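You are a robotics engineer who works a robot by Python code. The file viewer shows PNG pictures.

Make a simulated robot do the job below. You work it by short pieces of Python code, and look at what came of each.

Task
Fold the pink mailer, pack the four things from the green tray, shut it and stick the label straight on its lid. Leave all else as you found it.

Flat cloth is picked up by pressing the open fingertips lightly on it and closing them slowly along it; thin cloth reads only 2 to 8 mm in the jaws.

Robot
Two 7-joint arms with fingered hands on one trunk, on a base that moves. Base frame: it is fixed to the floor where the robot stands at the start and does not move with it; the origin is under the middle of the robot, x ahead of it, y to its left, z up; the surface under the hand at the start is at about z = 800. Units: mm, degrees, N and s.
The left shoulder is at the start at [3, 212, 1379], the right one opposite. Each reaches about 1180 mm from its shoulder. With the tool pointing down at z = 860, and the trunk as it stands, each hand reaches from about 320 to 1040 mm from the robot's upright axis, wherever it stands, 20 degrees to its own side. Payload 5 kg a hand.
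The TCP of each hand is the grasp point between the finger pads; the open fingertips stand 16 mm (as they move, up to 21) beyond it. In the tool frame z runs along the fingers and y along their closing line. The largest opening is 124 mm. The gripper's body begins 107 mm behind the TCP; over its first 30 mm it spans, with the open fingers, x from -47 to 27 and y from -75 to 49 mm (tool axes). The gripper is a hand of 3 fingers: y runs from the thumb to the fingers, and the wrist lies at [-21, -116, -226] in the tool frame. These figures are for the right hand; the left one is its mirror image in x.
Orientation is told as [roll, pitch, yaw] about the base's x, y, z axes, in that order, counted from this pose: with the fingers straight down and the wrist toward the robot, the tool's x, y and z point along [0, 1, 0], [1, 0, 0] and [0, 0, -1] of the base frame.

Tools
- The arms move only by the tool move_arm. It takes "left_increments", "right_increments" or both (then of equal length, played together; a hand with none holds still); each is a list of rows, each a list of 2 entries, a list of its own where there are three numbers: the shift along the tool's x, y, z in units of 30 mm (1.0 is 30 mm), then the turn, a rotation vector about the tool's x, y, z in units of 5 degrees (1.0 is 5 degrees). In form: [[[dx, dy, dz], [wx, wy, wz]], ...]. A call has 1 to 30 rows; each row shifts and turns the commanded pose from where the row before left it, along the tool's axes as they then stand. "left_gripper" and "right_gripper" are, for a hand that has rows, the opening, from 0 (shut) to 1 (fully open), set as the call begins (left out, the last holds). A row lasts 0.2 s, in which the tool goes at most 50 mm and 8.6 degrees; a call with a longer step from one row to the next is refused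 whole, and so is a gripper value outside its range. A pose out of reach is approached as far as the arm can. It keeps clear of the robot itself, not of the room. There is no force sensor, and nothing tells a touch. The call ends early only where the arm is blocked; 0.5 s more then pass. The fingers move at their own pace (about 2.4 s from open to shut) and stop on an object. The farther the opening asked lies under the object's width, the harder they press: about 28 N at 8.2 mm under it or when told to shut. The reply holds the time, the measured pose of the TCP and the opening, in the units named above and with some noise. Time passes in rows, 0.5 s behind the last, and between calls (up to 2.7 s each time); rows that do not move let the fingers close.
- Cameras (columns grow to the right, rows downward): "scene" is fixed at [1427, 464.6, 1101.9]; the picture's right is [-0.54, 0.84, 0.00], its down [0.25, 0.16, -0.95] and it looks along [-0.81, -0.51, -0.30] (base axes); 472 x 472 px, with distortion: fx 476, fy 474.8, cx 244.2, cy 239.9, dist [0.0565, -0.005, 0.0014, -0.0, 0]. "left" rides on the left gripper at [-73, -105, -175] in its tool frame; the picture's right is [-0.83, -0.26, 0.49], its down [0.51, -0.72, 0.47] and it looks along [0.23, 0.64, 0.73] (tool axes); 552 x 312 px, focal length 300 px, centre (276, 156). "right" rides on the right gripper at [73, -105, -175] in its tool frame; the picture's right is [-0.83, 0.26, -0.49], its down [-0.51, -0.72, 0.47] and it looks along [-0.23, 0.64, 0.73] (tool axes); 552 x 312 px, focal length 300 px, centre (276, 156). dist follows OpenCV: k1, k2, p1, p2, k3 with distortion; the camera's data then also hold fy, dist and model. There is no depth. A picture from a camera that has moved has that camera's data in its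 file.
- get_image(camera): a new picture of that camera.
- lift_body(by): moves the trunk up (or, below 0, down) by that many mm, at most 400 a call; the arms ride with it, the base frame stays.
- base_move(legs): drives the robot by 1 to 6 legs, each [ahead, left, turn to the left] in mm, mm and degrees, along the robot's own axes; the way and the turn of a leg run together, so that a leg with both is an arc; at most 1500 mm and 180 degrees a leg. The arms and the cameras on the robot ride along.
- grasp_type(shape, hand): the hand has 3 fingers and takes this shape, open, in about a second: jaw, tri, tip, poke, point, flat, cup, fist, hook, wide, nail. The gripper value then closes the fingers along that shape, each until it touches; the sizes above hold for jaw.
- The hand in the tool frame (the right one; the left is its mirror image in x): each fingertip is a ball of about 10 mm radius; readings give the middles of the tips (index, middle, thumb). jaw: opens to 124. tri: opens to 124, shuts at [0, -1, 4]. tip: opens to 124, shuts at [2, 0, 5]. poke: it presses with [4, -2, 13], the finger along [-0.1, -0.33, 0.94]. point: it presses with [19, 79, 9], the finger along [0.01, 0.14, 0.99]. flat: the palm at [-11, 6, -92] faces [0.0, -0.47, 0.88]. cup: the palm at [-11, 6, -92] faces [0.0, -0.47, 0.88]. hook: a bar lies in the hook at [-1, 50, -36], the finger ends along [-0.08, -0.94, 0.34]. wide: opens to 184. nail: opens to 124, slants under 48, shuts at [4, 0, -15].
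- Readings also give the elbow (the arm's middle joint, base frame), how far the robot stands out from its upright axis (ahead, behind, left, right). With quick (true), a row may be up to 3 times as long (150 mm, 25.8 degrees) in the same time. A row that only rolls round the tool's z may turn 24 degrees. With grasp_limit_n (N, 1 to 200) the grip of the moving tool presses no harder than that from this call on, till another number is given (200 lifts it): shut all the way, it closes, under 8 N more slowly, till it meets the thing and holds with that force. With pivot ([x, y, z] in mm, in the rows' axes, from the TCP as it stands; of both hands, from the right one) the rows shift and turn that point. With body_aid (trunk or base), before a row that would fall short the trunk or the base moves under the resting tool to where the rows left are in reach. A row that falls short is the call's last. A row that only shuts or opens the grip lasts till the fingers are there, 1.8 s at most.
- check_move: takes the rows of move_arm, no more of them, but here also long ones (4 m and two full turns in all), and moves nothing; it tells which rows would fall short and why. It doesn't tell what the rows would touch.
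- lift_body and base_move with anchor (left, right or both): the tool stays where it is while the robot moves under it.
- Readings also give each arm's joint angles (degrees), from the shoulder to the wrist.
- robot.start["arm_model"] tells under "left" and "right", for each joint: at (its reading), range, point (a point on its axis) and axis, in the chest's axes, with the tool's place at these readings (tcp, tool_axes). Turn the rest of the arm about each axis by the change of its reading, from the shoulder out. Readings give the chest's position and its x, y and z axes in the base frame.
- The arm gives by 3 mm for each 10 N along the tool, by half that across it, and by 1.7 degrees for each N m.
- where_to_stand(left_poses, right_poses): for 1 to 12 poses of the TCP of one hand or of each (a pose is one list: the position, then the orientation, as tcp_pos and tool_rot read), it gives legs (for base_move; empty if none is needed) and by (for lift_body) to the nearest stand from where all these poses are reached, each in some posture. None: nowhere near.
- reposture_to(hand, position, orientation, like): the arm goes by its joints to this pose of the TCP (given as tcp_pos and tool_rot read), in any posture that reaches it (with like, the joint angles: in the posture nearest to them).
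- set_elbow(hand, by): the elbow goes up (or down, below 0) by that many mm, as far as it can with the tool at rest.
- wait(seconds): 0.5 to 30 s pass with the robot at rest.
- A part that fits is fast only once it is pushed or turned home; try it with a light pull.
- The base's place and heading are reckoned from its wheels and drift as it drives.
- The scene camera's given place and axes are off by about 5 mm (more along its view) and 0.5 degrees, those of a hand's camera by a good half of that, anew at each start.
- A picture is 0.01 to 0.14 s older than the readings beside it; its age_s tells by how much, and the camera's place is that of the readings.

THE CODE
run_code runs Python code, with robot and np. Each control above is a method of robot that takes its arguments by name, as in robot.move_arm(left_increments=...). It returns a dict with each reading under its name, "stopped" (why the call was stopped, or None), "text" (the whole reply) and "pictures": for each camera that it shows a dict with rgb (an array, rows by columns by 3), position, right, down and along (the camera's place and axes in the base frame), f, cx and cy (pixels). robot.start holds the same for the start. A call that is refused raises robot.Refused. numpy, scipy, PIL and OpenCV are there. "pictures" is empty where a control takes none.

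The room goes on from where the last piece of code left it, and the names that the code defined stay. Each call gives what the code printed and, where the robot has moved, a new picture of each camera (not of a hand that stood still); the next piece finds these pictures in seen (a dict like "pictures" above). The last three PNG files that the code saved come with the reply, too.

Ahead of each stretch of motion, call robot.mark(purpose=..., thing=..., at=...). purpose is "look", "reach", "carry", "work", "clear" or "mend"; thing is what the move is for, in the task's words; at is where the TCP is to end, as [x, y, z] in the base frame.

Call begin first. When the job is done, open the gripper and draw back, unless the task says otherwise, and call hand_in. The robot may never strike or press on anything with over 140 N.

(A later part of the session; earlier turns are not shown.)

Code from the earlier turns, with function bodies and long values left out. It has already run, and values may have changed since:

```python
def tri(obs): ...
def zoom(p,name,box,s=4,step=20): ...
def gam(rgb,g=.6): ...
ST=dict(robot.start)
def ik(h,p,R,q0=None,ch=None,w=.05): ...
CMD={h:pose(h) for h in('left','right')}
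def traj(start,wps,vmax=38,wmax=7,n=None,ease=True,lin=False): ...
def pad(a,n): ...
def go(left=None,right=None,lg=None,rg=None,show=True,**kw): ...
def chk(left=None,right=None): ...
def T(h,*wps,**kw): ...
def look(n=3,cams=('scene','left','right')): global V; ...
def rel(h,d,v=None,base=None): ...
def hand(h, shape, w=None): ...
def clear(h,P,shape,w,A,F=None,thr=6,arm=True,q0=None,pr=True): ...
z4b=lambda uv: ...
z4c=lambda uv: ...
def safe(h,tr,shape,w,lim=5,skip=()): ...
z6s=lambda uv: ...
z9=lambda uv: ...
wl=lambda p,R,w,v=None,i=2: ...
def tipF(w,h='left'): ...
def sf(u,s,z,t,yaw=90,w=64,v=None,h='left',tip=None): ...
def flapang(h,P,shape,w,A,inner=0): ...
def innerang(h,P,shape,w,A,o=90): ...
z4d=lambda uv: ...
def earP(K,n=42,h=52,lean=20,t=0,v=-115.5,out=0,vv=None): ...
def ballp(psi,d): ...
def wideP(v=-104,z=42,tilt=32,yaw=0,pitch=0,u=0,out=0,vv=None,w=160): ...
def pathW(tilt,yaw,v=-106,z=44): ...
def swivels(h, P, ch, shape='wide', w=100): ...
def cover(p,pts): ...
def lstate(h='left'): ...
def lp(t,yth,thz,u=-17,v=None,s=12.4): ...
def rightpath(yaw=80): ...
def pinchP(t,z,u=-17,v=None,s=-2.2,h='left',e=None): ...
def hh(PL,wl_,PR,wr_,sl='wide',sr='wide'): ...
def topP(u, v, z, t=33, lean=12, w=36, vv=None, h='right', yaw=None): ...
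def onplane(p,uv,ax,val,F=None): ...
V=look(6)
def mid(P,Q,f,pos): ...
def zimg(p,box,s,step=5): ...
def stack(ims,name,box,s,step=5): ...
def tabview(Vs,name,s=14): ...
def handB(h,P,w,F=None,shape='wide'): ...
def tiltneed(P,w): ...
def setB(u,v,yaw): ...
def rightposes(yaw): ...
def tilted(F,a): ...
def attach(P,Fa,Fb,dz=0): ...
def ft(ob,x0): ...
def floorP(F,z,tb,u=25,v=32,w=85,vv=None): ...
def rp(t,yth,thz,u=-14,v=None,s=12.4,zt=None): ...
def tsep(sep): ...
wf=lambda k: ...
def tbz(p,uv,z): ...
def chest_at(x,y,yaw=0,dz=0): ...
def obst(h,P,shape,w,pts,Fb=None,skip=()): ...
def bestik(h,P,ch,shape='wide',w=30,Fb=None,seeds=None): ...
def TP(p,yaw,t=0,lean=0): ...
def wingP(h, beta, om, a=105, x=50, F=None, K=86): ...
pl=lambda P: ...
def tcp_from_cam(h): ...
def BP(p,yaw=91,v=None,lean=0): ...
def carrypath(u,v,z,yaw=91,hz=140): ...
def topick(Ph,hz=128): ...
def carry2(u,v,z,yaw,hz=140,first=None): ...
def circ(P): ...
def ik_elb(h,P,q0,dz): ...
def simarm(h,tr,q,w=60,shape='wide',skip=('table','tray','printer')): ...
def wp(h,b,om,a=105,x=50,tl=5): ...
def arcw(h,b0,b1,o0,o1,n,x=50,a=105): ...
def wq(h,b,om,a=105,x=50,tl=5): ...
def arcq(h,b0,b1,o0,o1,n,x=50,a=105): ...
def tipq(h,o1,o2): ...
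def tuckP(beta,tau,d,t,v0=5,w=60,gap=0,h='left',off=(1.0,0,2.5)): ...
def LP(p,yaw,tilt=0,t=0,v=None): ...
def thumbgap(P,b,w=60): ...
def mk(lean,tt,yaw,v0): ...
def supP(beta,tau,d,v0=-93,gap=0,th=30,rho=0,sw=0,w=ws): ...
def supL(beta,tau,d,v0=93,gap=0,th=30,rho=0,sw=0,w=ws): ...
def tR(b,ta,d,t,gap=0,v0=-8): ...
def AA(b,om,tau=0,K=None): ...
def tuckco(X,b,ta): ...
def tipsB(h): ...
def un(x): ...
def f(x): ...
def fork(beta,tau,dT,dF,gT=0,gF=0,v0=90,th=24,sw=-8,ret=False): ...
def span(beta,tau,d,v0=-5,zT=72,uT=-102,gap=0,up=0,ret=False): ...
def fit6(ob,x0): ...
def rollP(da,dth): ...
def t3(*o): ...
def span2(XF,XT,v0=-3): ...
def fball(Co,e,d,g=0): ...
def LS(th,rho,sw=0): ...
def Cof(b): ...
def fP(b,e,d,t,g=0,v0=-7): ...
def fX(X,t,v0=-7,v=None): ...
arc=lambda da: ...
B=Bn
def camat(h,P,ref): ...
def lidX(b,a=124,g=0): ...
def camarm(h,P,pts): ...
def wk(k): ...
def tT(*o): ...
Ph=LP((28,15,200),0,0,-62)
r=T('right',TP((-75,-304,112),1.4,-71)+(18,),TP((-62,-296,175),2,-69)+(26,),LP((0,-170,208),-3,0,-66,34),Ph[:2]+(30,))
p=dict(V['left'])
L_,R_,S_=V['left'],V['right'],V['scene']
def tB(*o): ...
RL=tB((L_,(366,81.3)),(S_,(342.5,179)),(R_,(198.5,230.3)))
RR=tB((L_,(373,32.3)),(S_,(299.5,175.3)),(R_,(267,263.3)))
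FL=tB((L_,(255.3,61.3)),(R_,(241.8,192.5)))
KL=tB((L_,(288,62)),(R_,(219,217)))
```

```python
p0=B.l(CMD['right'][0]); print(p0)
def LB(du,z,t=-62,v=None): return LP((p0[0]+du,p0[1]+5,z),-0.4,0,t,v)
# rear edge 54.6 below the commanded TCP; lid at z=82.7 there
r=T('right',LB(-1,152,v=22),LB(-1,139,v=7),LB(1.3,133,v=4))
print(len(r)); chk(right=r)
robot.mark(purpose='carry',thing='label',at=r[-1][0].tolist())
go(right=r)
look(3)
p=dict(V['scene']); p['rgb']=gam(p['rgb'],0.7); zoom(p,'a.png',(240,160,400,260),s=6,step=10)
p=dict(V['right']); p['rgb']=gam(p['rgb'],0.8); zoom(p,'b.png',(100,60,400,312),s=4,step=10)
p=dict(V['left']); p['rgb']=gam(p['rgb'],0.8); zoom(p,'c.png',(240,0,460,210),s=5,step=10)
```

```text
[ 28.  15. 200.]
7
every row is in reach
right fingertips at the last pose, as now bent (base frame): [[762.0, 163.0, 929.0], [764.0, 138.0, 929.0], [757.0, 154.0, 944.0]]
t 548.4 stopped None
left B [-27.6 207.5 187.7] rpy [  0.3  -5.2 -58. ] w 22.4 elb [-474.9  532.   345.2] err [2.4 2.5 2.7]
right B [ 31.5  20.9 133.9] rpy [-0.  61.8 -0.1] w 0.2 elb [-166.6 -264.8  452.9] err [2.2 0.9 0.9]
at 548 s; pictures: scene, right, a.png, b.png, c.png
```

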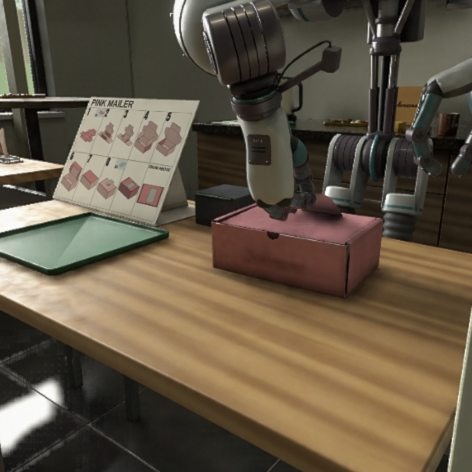

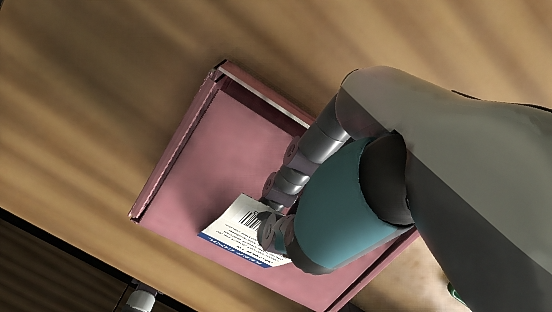

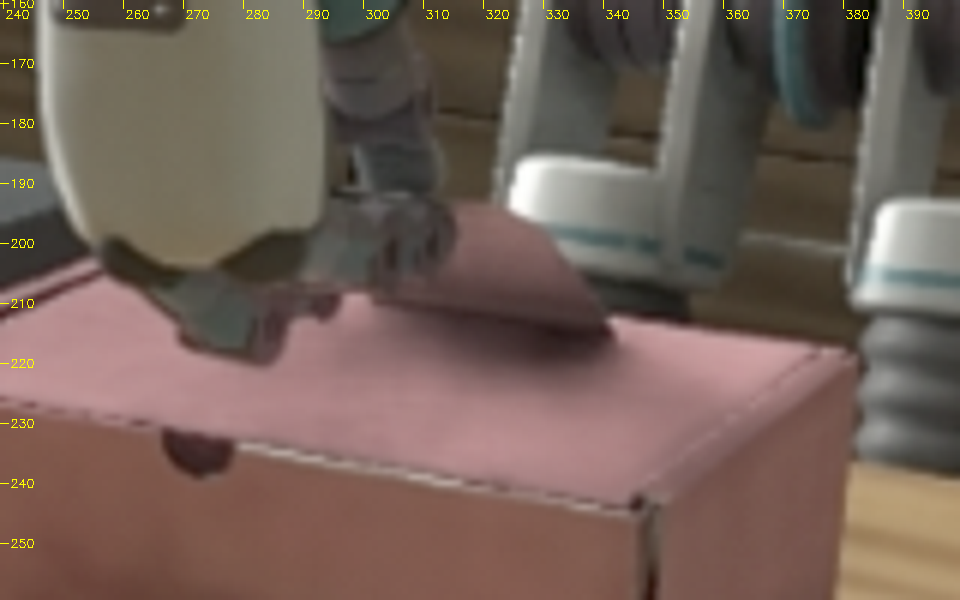

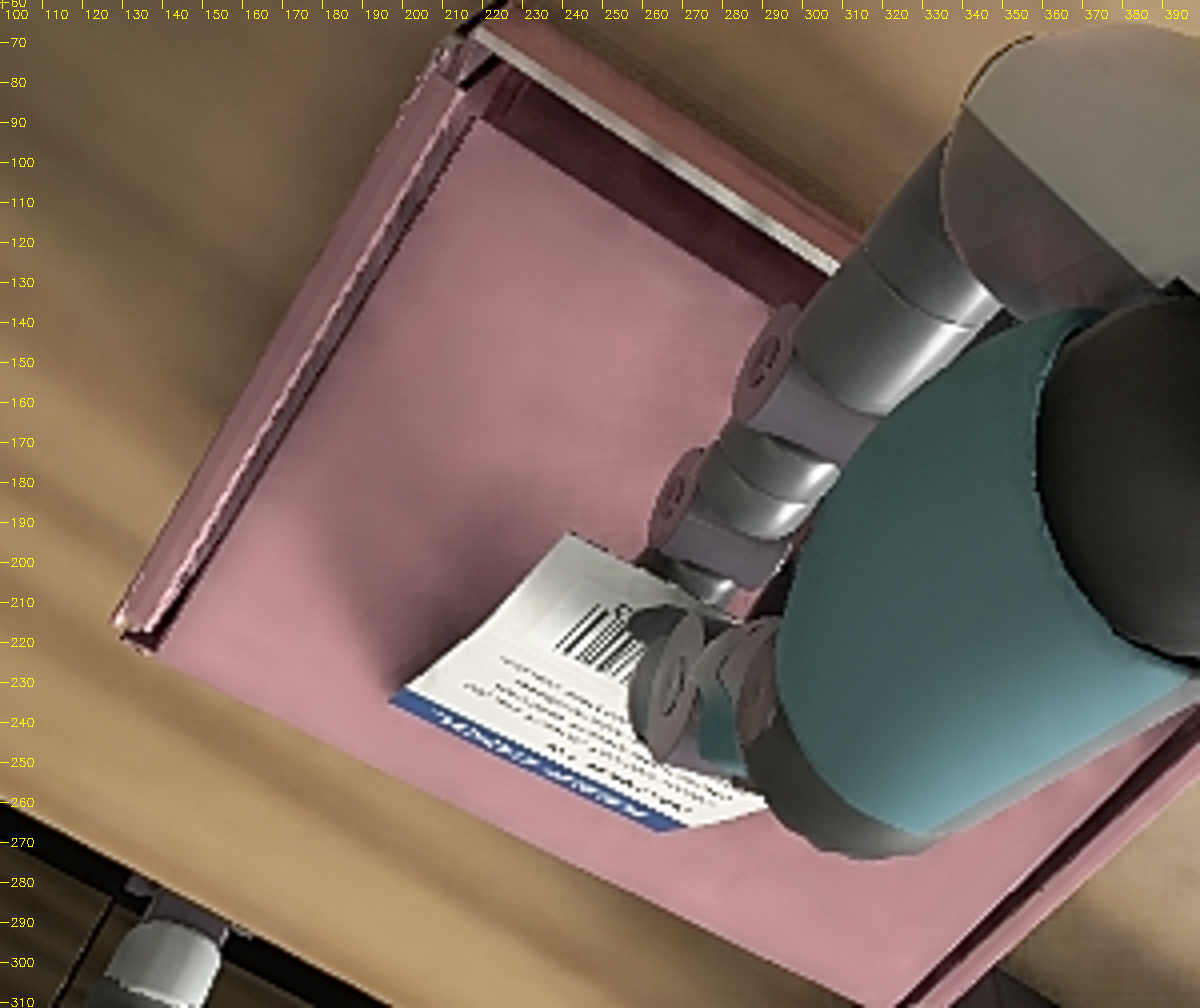

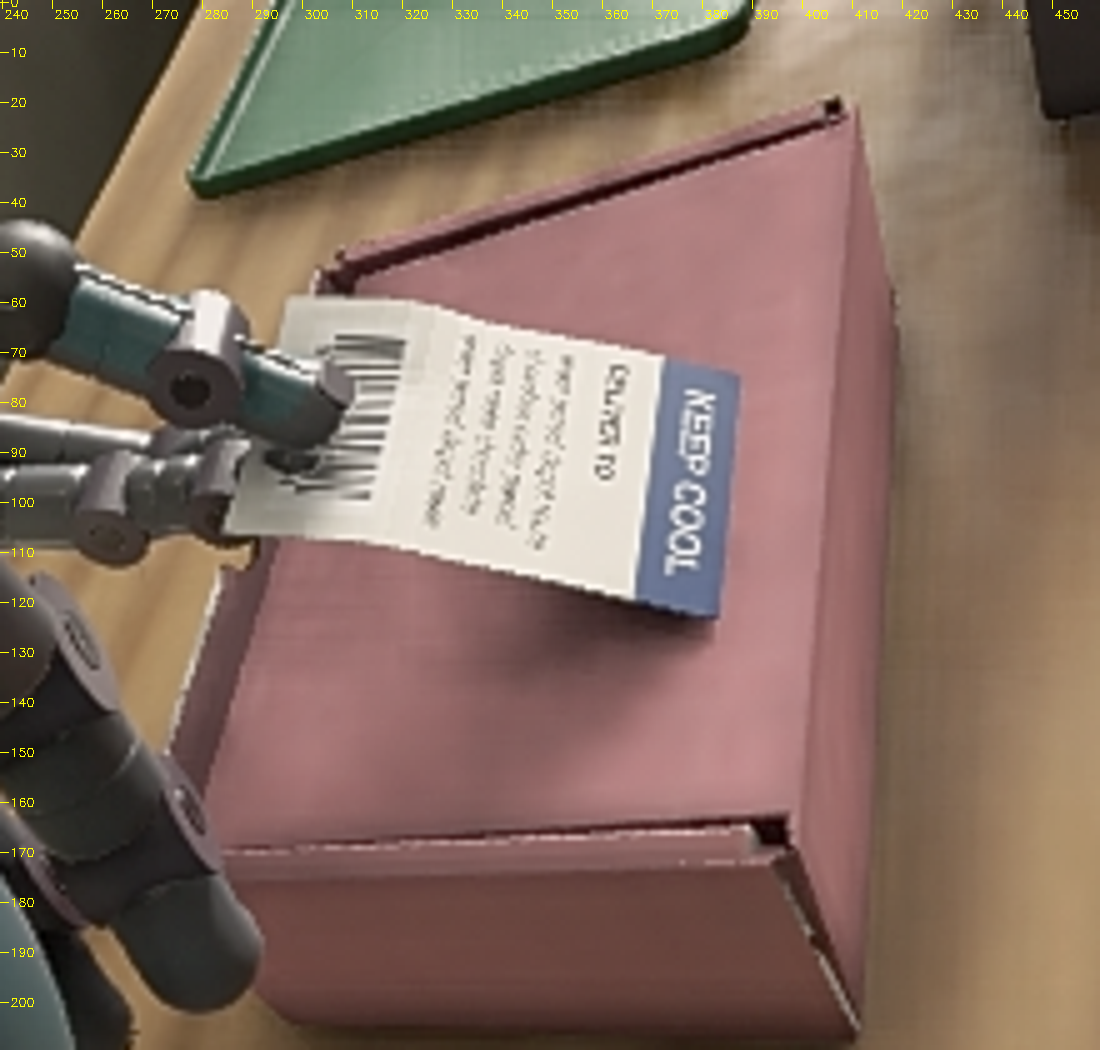

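```python
L_,R_,S_=V['left'],V['right'],V['scene']
RL=tB((L_,(383,123.3)),(R_,(196.5,234.5)),(S_,(342.5,216.7))); RR=tB((L_,(387.5,74.7)),(R_,(265,267.5))); FL=tB((L_,(283.7,106.5)),(R_,(241.8,192.5)))
print(onplane(L_,(383,123.3),2,82.7,B),onplane(L_,(387.5,74.7),2,82.7,B),'side',np.degrees(np.arctan2((FL-RL)[1],(FL-RL)[0])))
print(tipsB('right'))
def LL(u,z,yaw=-84,v=None,vv=15): return LP(np.array([u,vv,z])-[2,2,2],yaw,0,0,v)
Pr=LB(9.5,116.5)
l=T('left',LP((-48,110,165),-72,0,2),LL(-45,122,-84,25,20),LL(-45,106,v=12))
simarm('left',l,np.array(ST['left_joint angles']),w=22,skip=()); print(min((hh(P,22,Pr,2) for P in l),key=lambda a:a[0]))
clear('right',Pr,'wide',0,AA(-1,89,85,89),thr=12,q0=np.array(ST['right_joint angles']))
# distance of the left hand to the right forearm
q,e,pts=ik('right',Pr[0],Pr[1],np.array(ST['right_joint angles'])); nm,c,r_=hand('left','wide',22); X=c@l[-1][1].T+l[-1][0]; fa=np.linspace(pts[3],pts[5],20)
print((np.linalg.norm(X[:,None]-fa[None],axis=2)-np.array(r_)[:,None]-62).min())
```

```text
[-60.   54.8  82.7] [1.  1.5 1.3]
[-58.7 -22.3  82.8] [0.3 0.4]
[ 37.6  54.9 140.6] [0.8 1.3]
[-59.3  53.6  82.7] [-58.6 -21.9  82.7] side 0.0815641105680481
[array([ 29.2,  29.9, 128.1]), array([ 30.2,   4.2, 127.6]), array([ 24.4,  21.5, 142.9])]
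left worst 9 ((118, 'table', 't2'), 0, 269, [41, 39, -44, 103, 75, -72, -42]) max e 0 q6 -73 end (269, [41, 39, -44, 103, 75, -72, -42])
(37, np.str_('m3'), np.str_('t3'))
F:i1 3,i2 0,m1 8,m2 4 | lid:i1 11,i2 2,i3 5,m2 3,m3 5 | tuck:i1 11,i2 2,i3 11,m2 3,m3 11    q [81, -1, -95, 38, 100, -94, 38] e 0.0 elbTB [-197, -304, 445]
106.76978924499923
at 548 s; pictures: none, as the robot has not moved
```

```python
Pr=LB(6.1,118)
r=T('right',LB(4,125,v=4),Pr[:2]+(4,))
l=T('left',LP((-48,110,165),-72,0,2),LL(-45,124,-84,25,20),LL(-45.5,106,v=11),LL(-45.5,97.8,v=4))
robot.mark(purpose='work',thing='label',at=l[-1][0].tolist())
go(left=l+[l[-1]],right=r)
print(tipsB('left'),ST['left_fingertips'])
look(3)
p=dict(V['scene']); p['rgb']=gam(p['rgb'],0.7); zoom(p,'a.png',(240,160,400,260),s=6,step=10)
p=dict(V['right']); p['rgb']=gam(p['rgb'],0.8); zoom(p,'b.png',(100,100,400,312),s=4,step=10)
p=dict(V['left']); p['rgb']=gam(p['rgb'],0.8); zoom(p,'c.png',(150,100,400,312),s=4,step=10)
```

```text
t 551.4 stopped None
left B [-46.   14.9  97. ] rpy [  0.5  -0.1 -83.8] w 19.5 elb [-378.2  411.7  267.1] err [1.5 1.9 1.2]
right B [ 35.7  20.1 117.2] rpy [-0.1 61.8 -0.1] w 0.2 elb [-169.  -252.1  444.5] err [ 1.6  0.1 -0.8]
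[array([-52.4,  -1.4,  93.9]), array([-28.9,   0. ,  93.3]), array([-48.6,  28. ,  94.9])] [[-8.1, 15.5, 3.1], [15.4, 16.6, 3.9], [-1.2, -13.3, 2.1]]
at 551 s; pictures: scene, right, left, a.png, b.png, c.png
```

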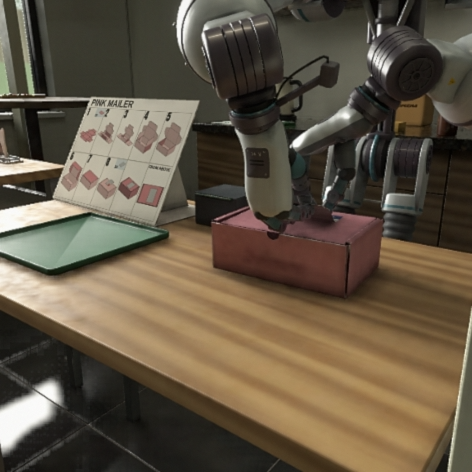

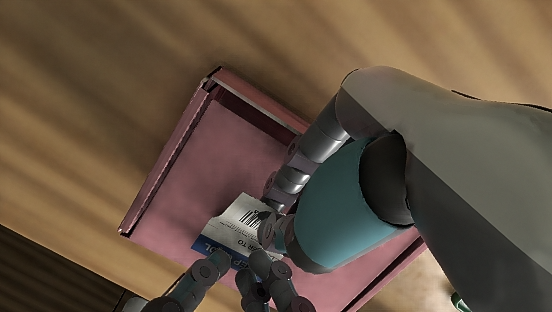

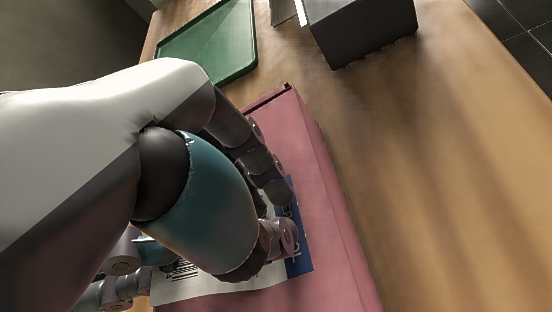

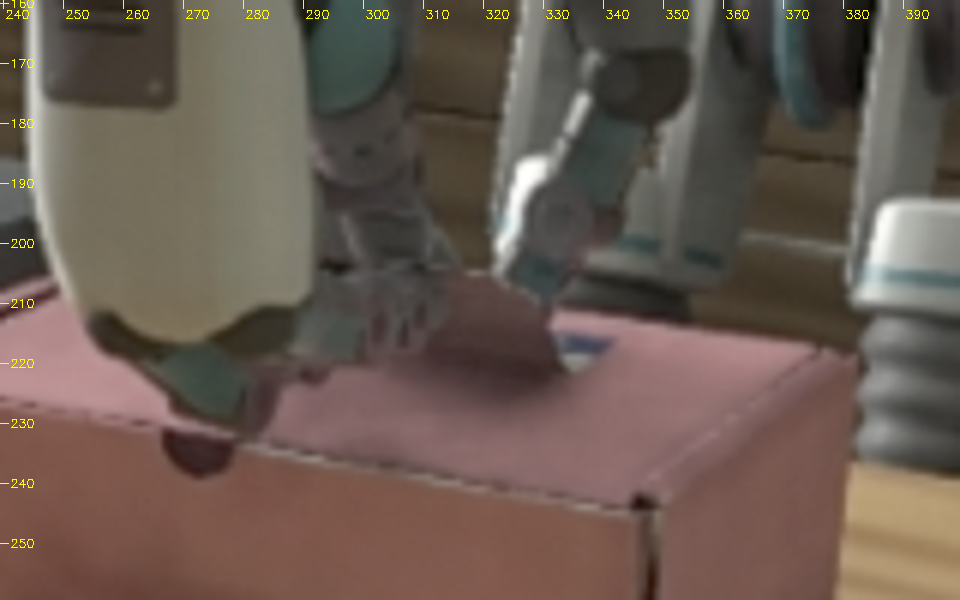

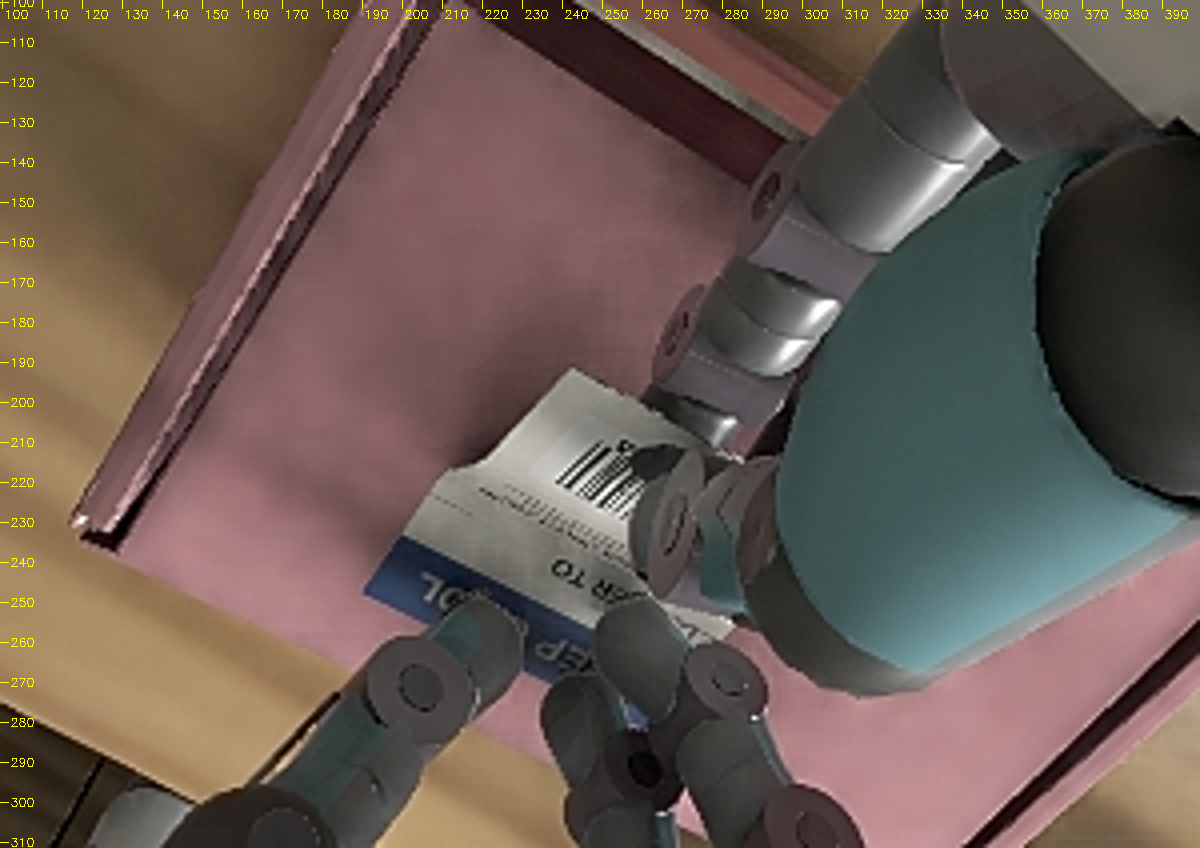

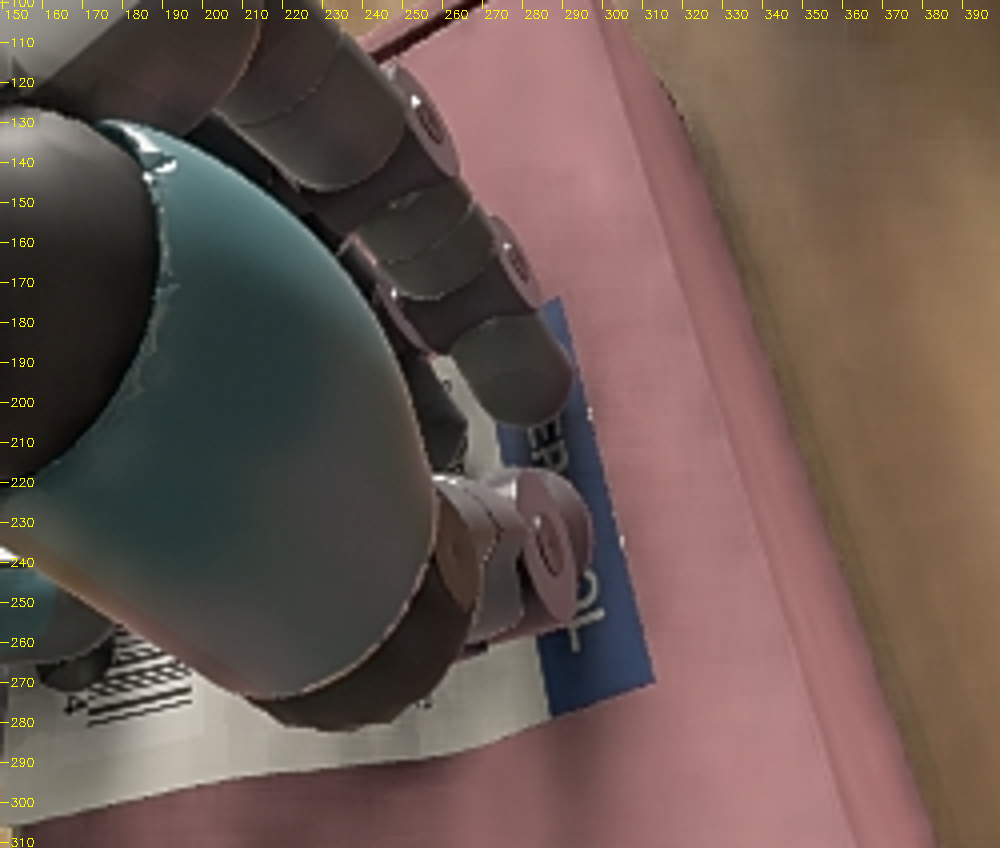

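```python
r=[rel('right',(-1,0,2.5))[:2],rel('right',(0,0,5.5))[:2],rel('right',(6,0,7))[:2],rel('right',(17,0,9))[:2]]
p1=B.l(r[-1][0])
r+=traj(r[-1],[LP(p1+[22,0,2],-0.4,0,-54,14),LP(p1+[48,0,2],-0.4,0,-42,16)],ease=False)
print(len(r)); chk(right=r); simarm('right',r,np.array(ST['right_joint angles']),w=8)
for P in r: clear('right',P,'wide',8,AA(-1,89,85,89),thr=5,arm=False)
```

```text
8
every row is in reach
right fingertips at the last pose, as now bent (base frame): [[835.0, 163.0, 925.0], [836.0, 140.0, 925.0], [825.0, 155.0, 936.0]]
right worst 0 ((149, 'card', 'forearm'), 0, 445, [81, 0, -95, 40, 99, -94, 40]) max e 0 q6 -96 end (477, [85, 4, -97, 50, 90, -80, 46])
F:i1 3,i2 2 | lid:i2 4,m2 4 | tuck:i2 4    
F:i2 5
at 551 s; pictures: scene
```

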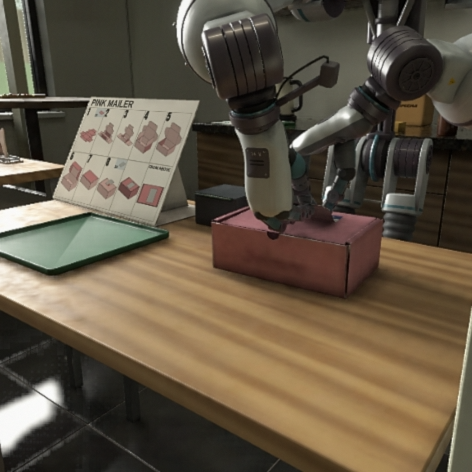

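```python
robot.mark(purpose='clear',thing='label',at=r[-1][0].tolist())
go(right=[rel('right',(-1,0,0.8))[:2]]+r,rg=9/184)
print(ST['right_fingertips'])
look(3)
p=dict(V['scene']); p['rgb']=gam(p['rgb'],0.7); zoom(p,'a.png',(240,160,400,260),s=6,step=10)
p=dict(V['right']); p['rgb']=gam(p['rgb'],0.8); zoom(p,'b.png',(60,100,360,312),s=4,step=10)
p=dict(V['left']); p['rgb']=gam(p['rgb'],0.8); zoom(p,'c.png',(120,130,370,312),s=4,step=10)
```

```text
t 553.7 stopped None
left B [-44.6  15.3  98.4] rpy [  0.6   0.2 -83.8] w 20.1 elb [-378.2  411.7  267.1] err [2.9 2.3 2.6]
right B [ 99.   18.3 127.8] rpy [ 0.2 41.6 -0.5] w 6.0 elb [-157.4 -292.7  478.4] err [-0.1 -1.7 -1.2]
[[9.3, 10.0, 4.8], [-16.0, 10.6, 4.3], [-0.1, -13.6, 3.4]]
at 554 s; pictures: scene, right, a.png, b.png, c.png
```

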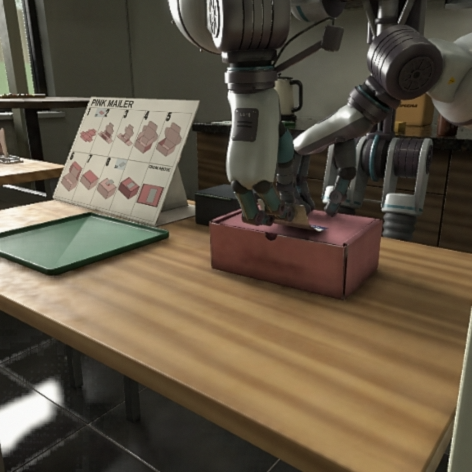

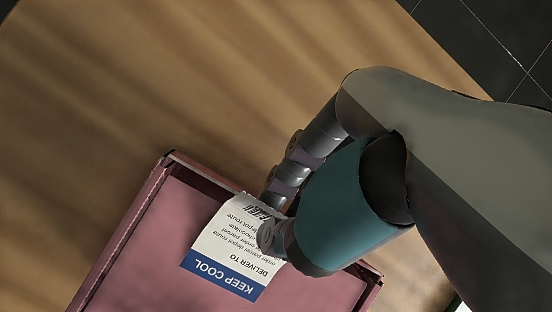

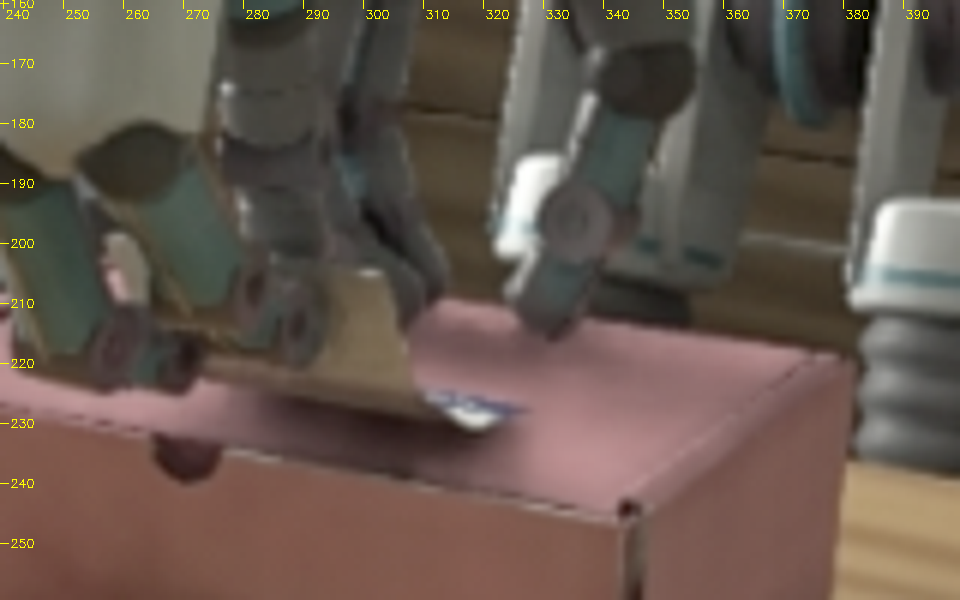

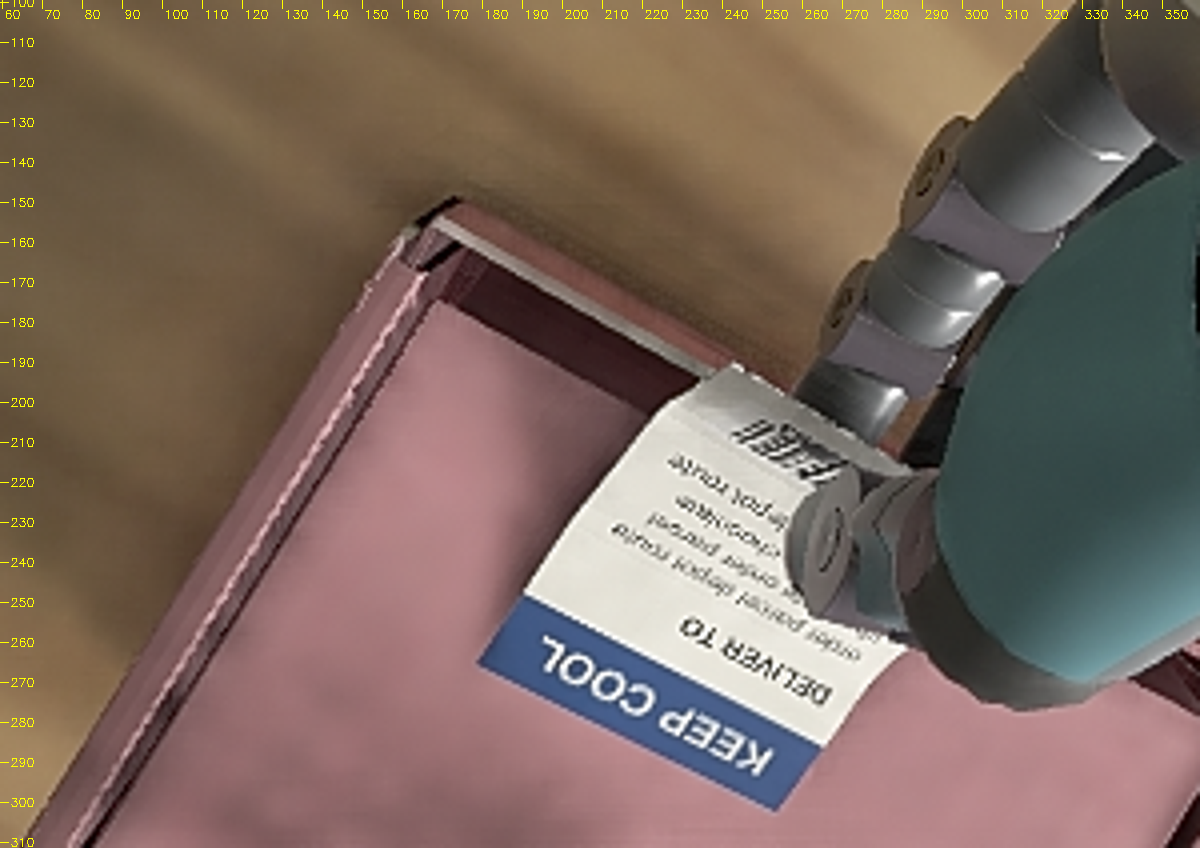

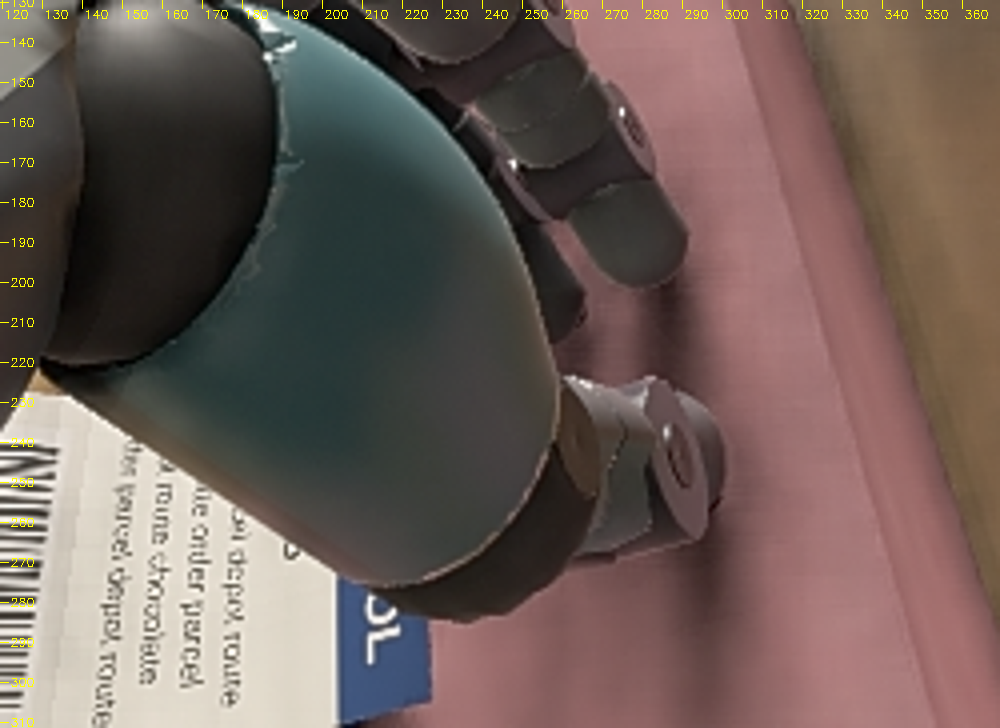

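```python
look(6)
L_,R_,S_=V['left'],V['right'],V['scene']
p=dict(S_); p['rgb']=gam(p['rgb'],0.6); zoom(p,'a.png',(255,180,345,245),s=11,step=5)
p=dict(R_); p['rgb']=gam(p['rgb'],0.7); zoom(p,'b.png',(210,165,310,260),s=10,step=5)
p=dict(L_); p['rgb']=gam(p['rgb'],0.7); zoom(p,'c.png',(20,170,320,312),s=3,step=10)
print(tipsB('right'),tipsB('left'),ST['left_fingertips'])
```

```text
[array([103.4,  27.6, 117.6]), array([103.9,   2.3, 117.5]), array([ 86.6,  18.4, 134.3])] [array([-50.6,  -5.5,  93.4]), array([-27.8,  -3. ,  93.6]), array([-46.5,  35.2,  94.8])] [[-8.3, 20.0, 4.8], [14.7, 20.0, 4.9], [0.2, -20.0, 3.7]]
at 554 s; pictures: a.png, b.png, c.png
```

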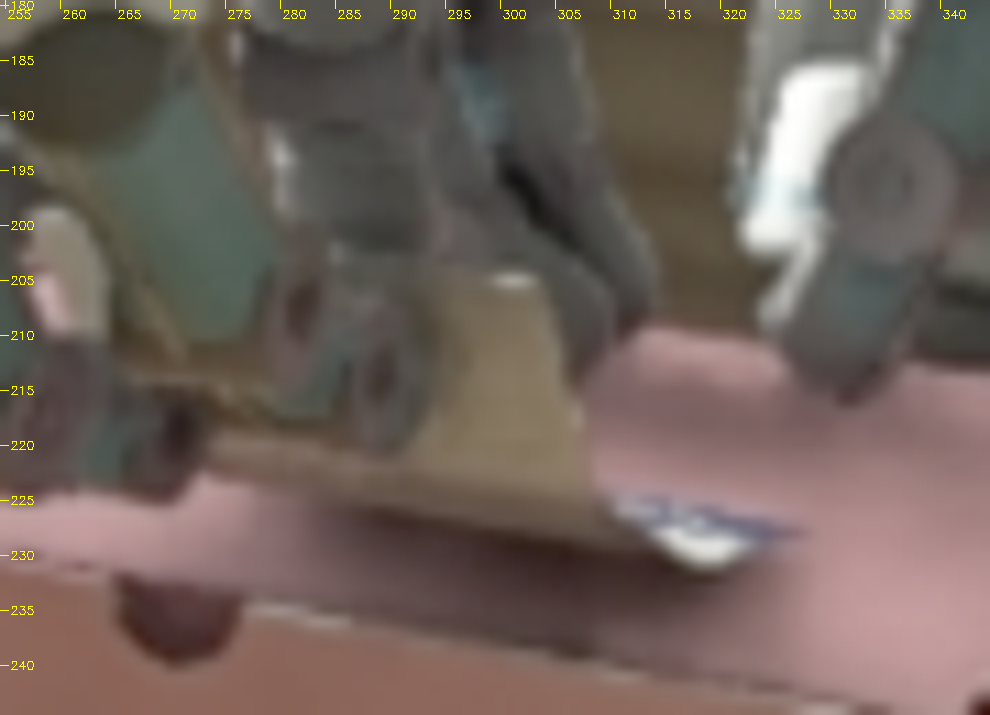

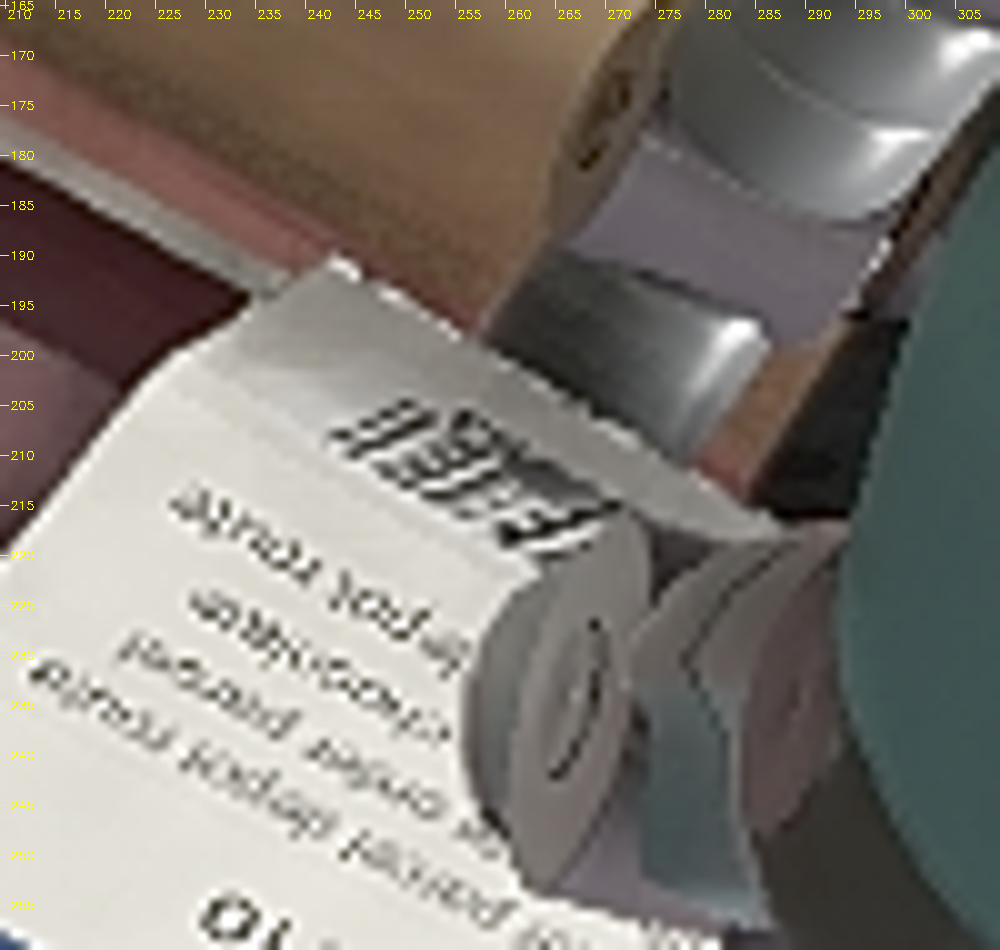

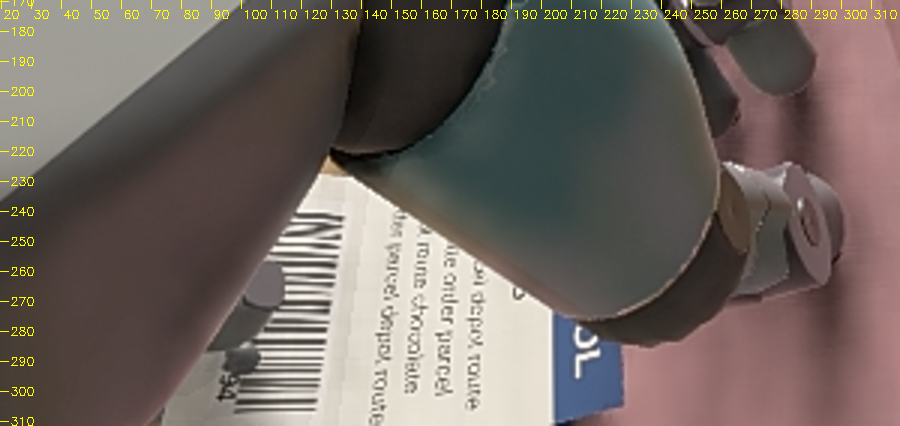

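```python
print('RL',tB((R_,(179,265)),(S_,(328,228)),(L_,(227,306))))
for vv in(52,55):
    print(vv,'right',[np.round(onplane(R_,uv,1,vv,B)[[0,2]],1).tolist() for uv in((243,190.5),(235,194),(226,200),(215,212),(201,230),(190.5,248.5),(179,265))])
    print(vv,'scene',[np.round(onplane(S_,uv,1,vv,B)[[0,2]],1).tolist() for uv in((298,205),(303,205),(305,214),(308,222),(311,228),(320,231),(328,228))])
print('rear on lid',onplane(R_,(179,265),2,82,B),onplane(R_,(253.5,302.5),2,82,B))
print('lid front-left',onplane(R_,(169.5,174.5),2,80,B),'hinge',onplane(L_,(340,230),2,83,B),onplane(L_,(362,305),2,83,B))
```

```text
[14.4 57.8 81.7] [2.  1.9 2.1]
RL [14.4 57.8 81.7]
52 right [[104.5, 134.9], [96.1, 115.5], [84.3, 94.0], [66.7, 76.1], [41.1, 58.4], [22.6, 61.1], [-0.5, 51.3]]
52 scene [[110.0, 137.2], [93.2, 133.7], [85.0, 118.6], [73.0, 103.7], [60.9, 91.4], [24.9, 77.4], [-8.6, 73.9]]
55 right [[107.1, 150.4], [99.4, 132.4], [88.5, 112.7], [72.3, 96.1], [48.7, 79.9], [31.6, 82.3], [10.3, 73.3]]
55 scene [[116.4, 139.0], [99.9, 135.5], [91.7, 120.6], [79.9, 105.8], [67.9, 93.7], [32.3, 79.8], [-0.9, 76.3]]
rear on lid [14.7 56.2 82. ] [ 11.6 -18.7  82. ]
lid front-left [ 78.  100.2  80. ] hinge [-80.5  35.3  83. ] [-79.   80.6  83. ]
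at 554 s; pictures: none, as the robot has not moved
```

```python
Lw=LP((-46,125,160),-70,0,3)
l=T('left',rel('left',(0,4,22),14),Lw)
Pb2=LB(-1,160)
r=[CMD['right']]*2+T('right',LP((92,19,150),-0.4,0,-48,14),LP((62,20,168),-0.4,0,-57,18),Pb2[:2]+(16,))
n=max(len(l),len(r)); print(n,min((hh(a,10,b,2) for a,b in zip(pad(l,n),pad(r,n))),key=lambda a:a[0]))
robot.mark(purpose='mend',thing='label',at=Pb2[0].tolist())
go(left=l,right=r,lg=0,rg=0,grasp_limit_n=12)
print(ST['right_fingertips'],ST['left_fingertips'])
look(4)
p=dict(V['scene']); p['rgb']=gam(p['rgb'],0.7); zoom(p,'a.png',(200,130,400,310),s=5,step=10)
p=dict(V['right']); p['rgb']=gam(p['rgb'],0.8); zoom(p,'b.png',(100,40,400,312),s=4,step=10)
p=dict(V['left']); p['rgb']=gam(p['rgb'],0.8); zoom(p,'c.png',(220,30,460,270),s=4,step=10)
```

```text
9 (59, np.str_('m1'), np.str_('t3'))
t 556.8 stopped None
left B [-45.7 127.8 162.2] rpy [  0.4  -3.3 -70. ] w 0.2 elb [-436.1  494.   313.5] err [0.3 2.8 2.2]
right B [ 26.1  19.6 160. ] rpy [-0.  61.6 -0.5] w 0.0 elb [-160.1 -281.4  467.8] err [-0.9 -0.4  0. ]
[[7.4, 6.5, 4.3], [-15.4, 7.5, 4.2], [-0.2, -8.1, 3.3]] [[-7.6, 6.9, 5.6], [16.1, 3.7, 4.4], [1.1, -5.8, 2.6]]
at 563 s; pictures: scene, right, left, a.png, b.png, c.png
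```

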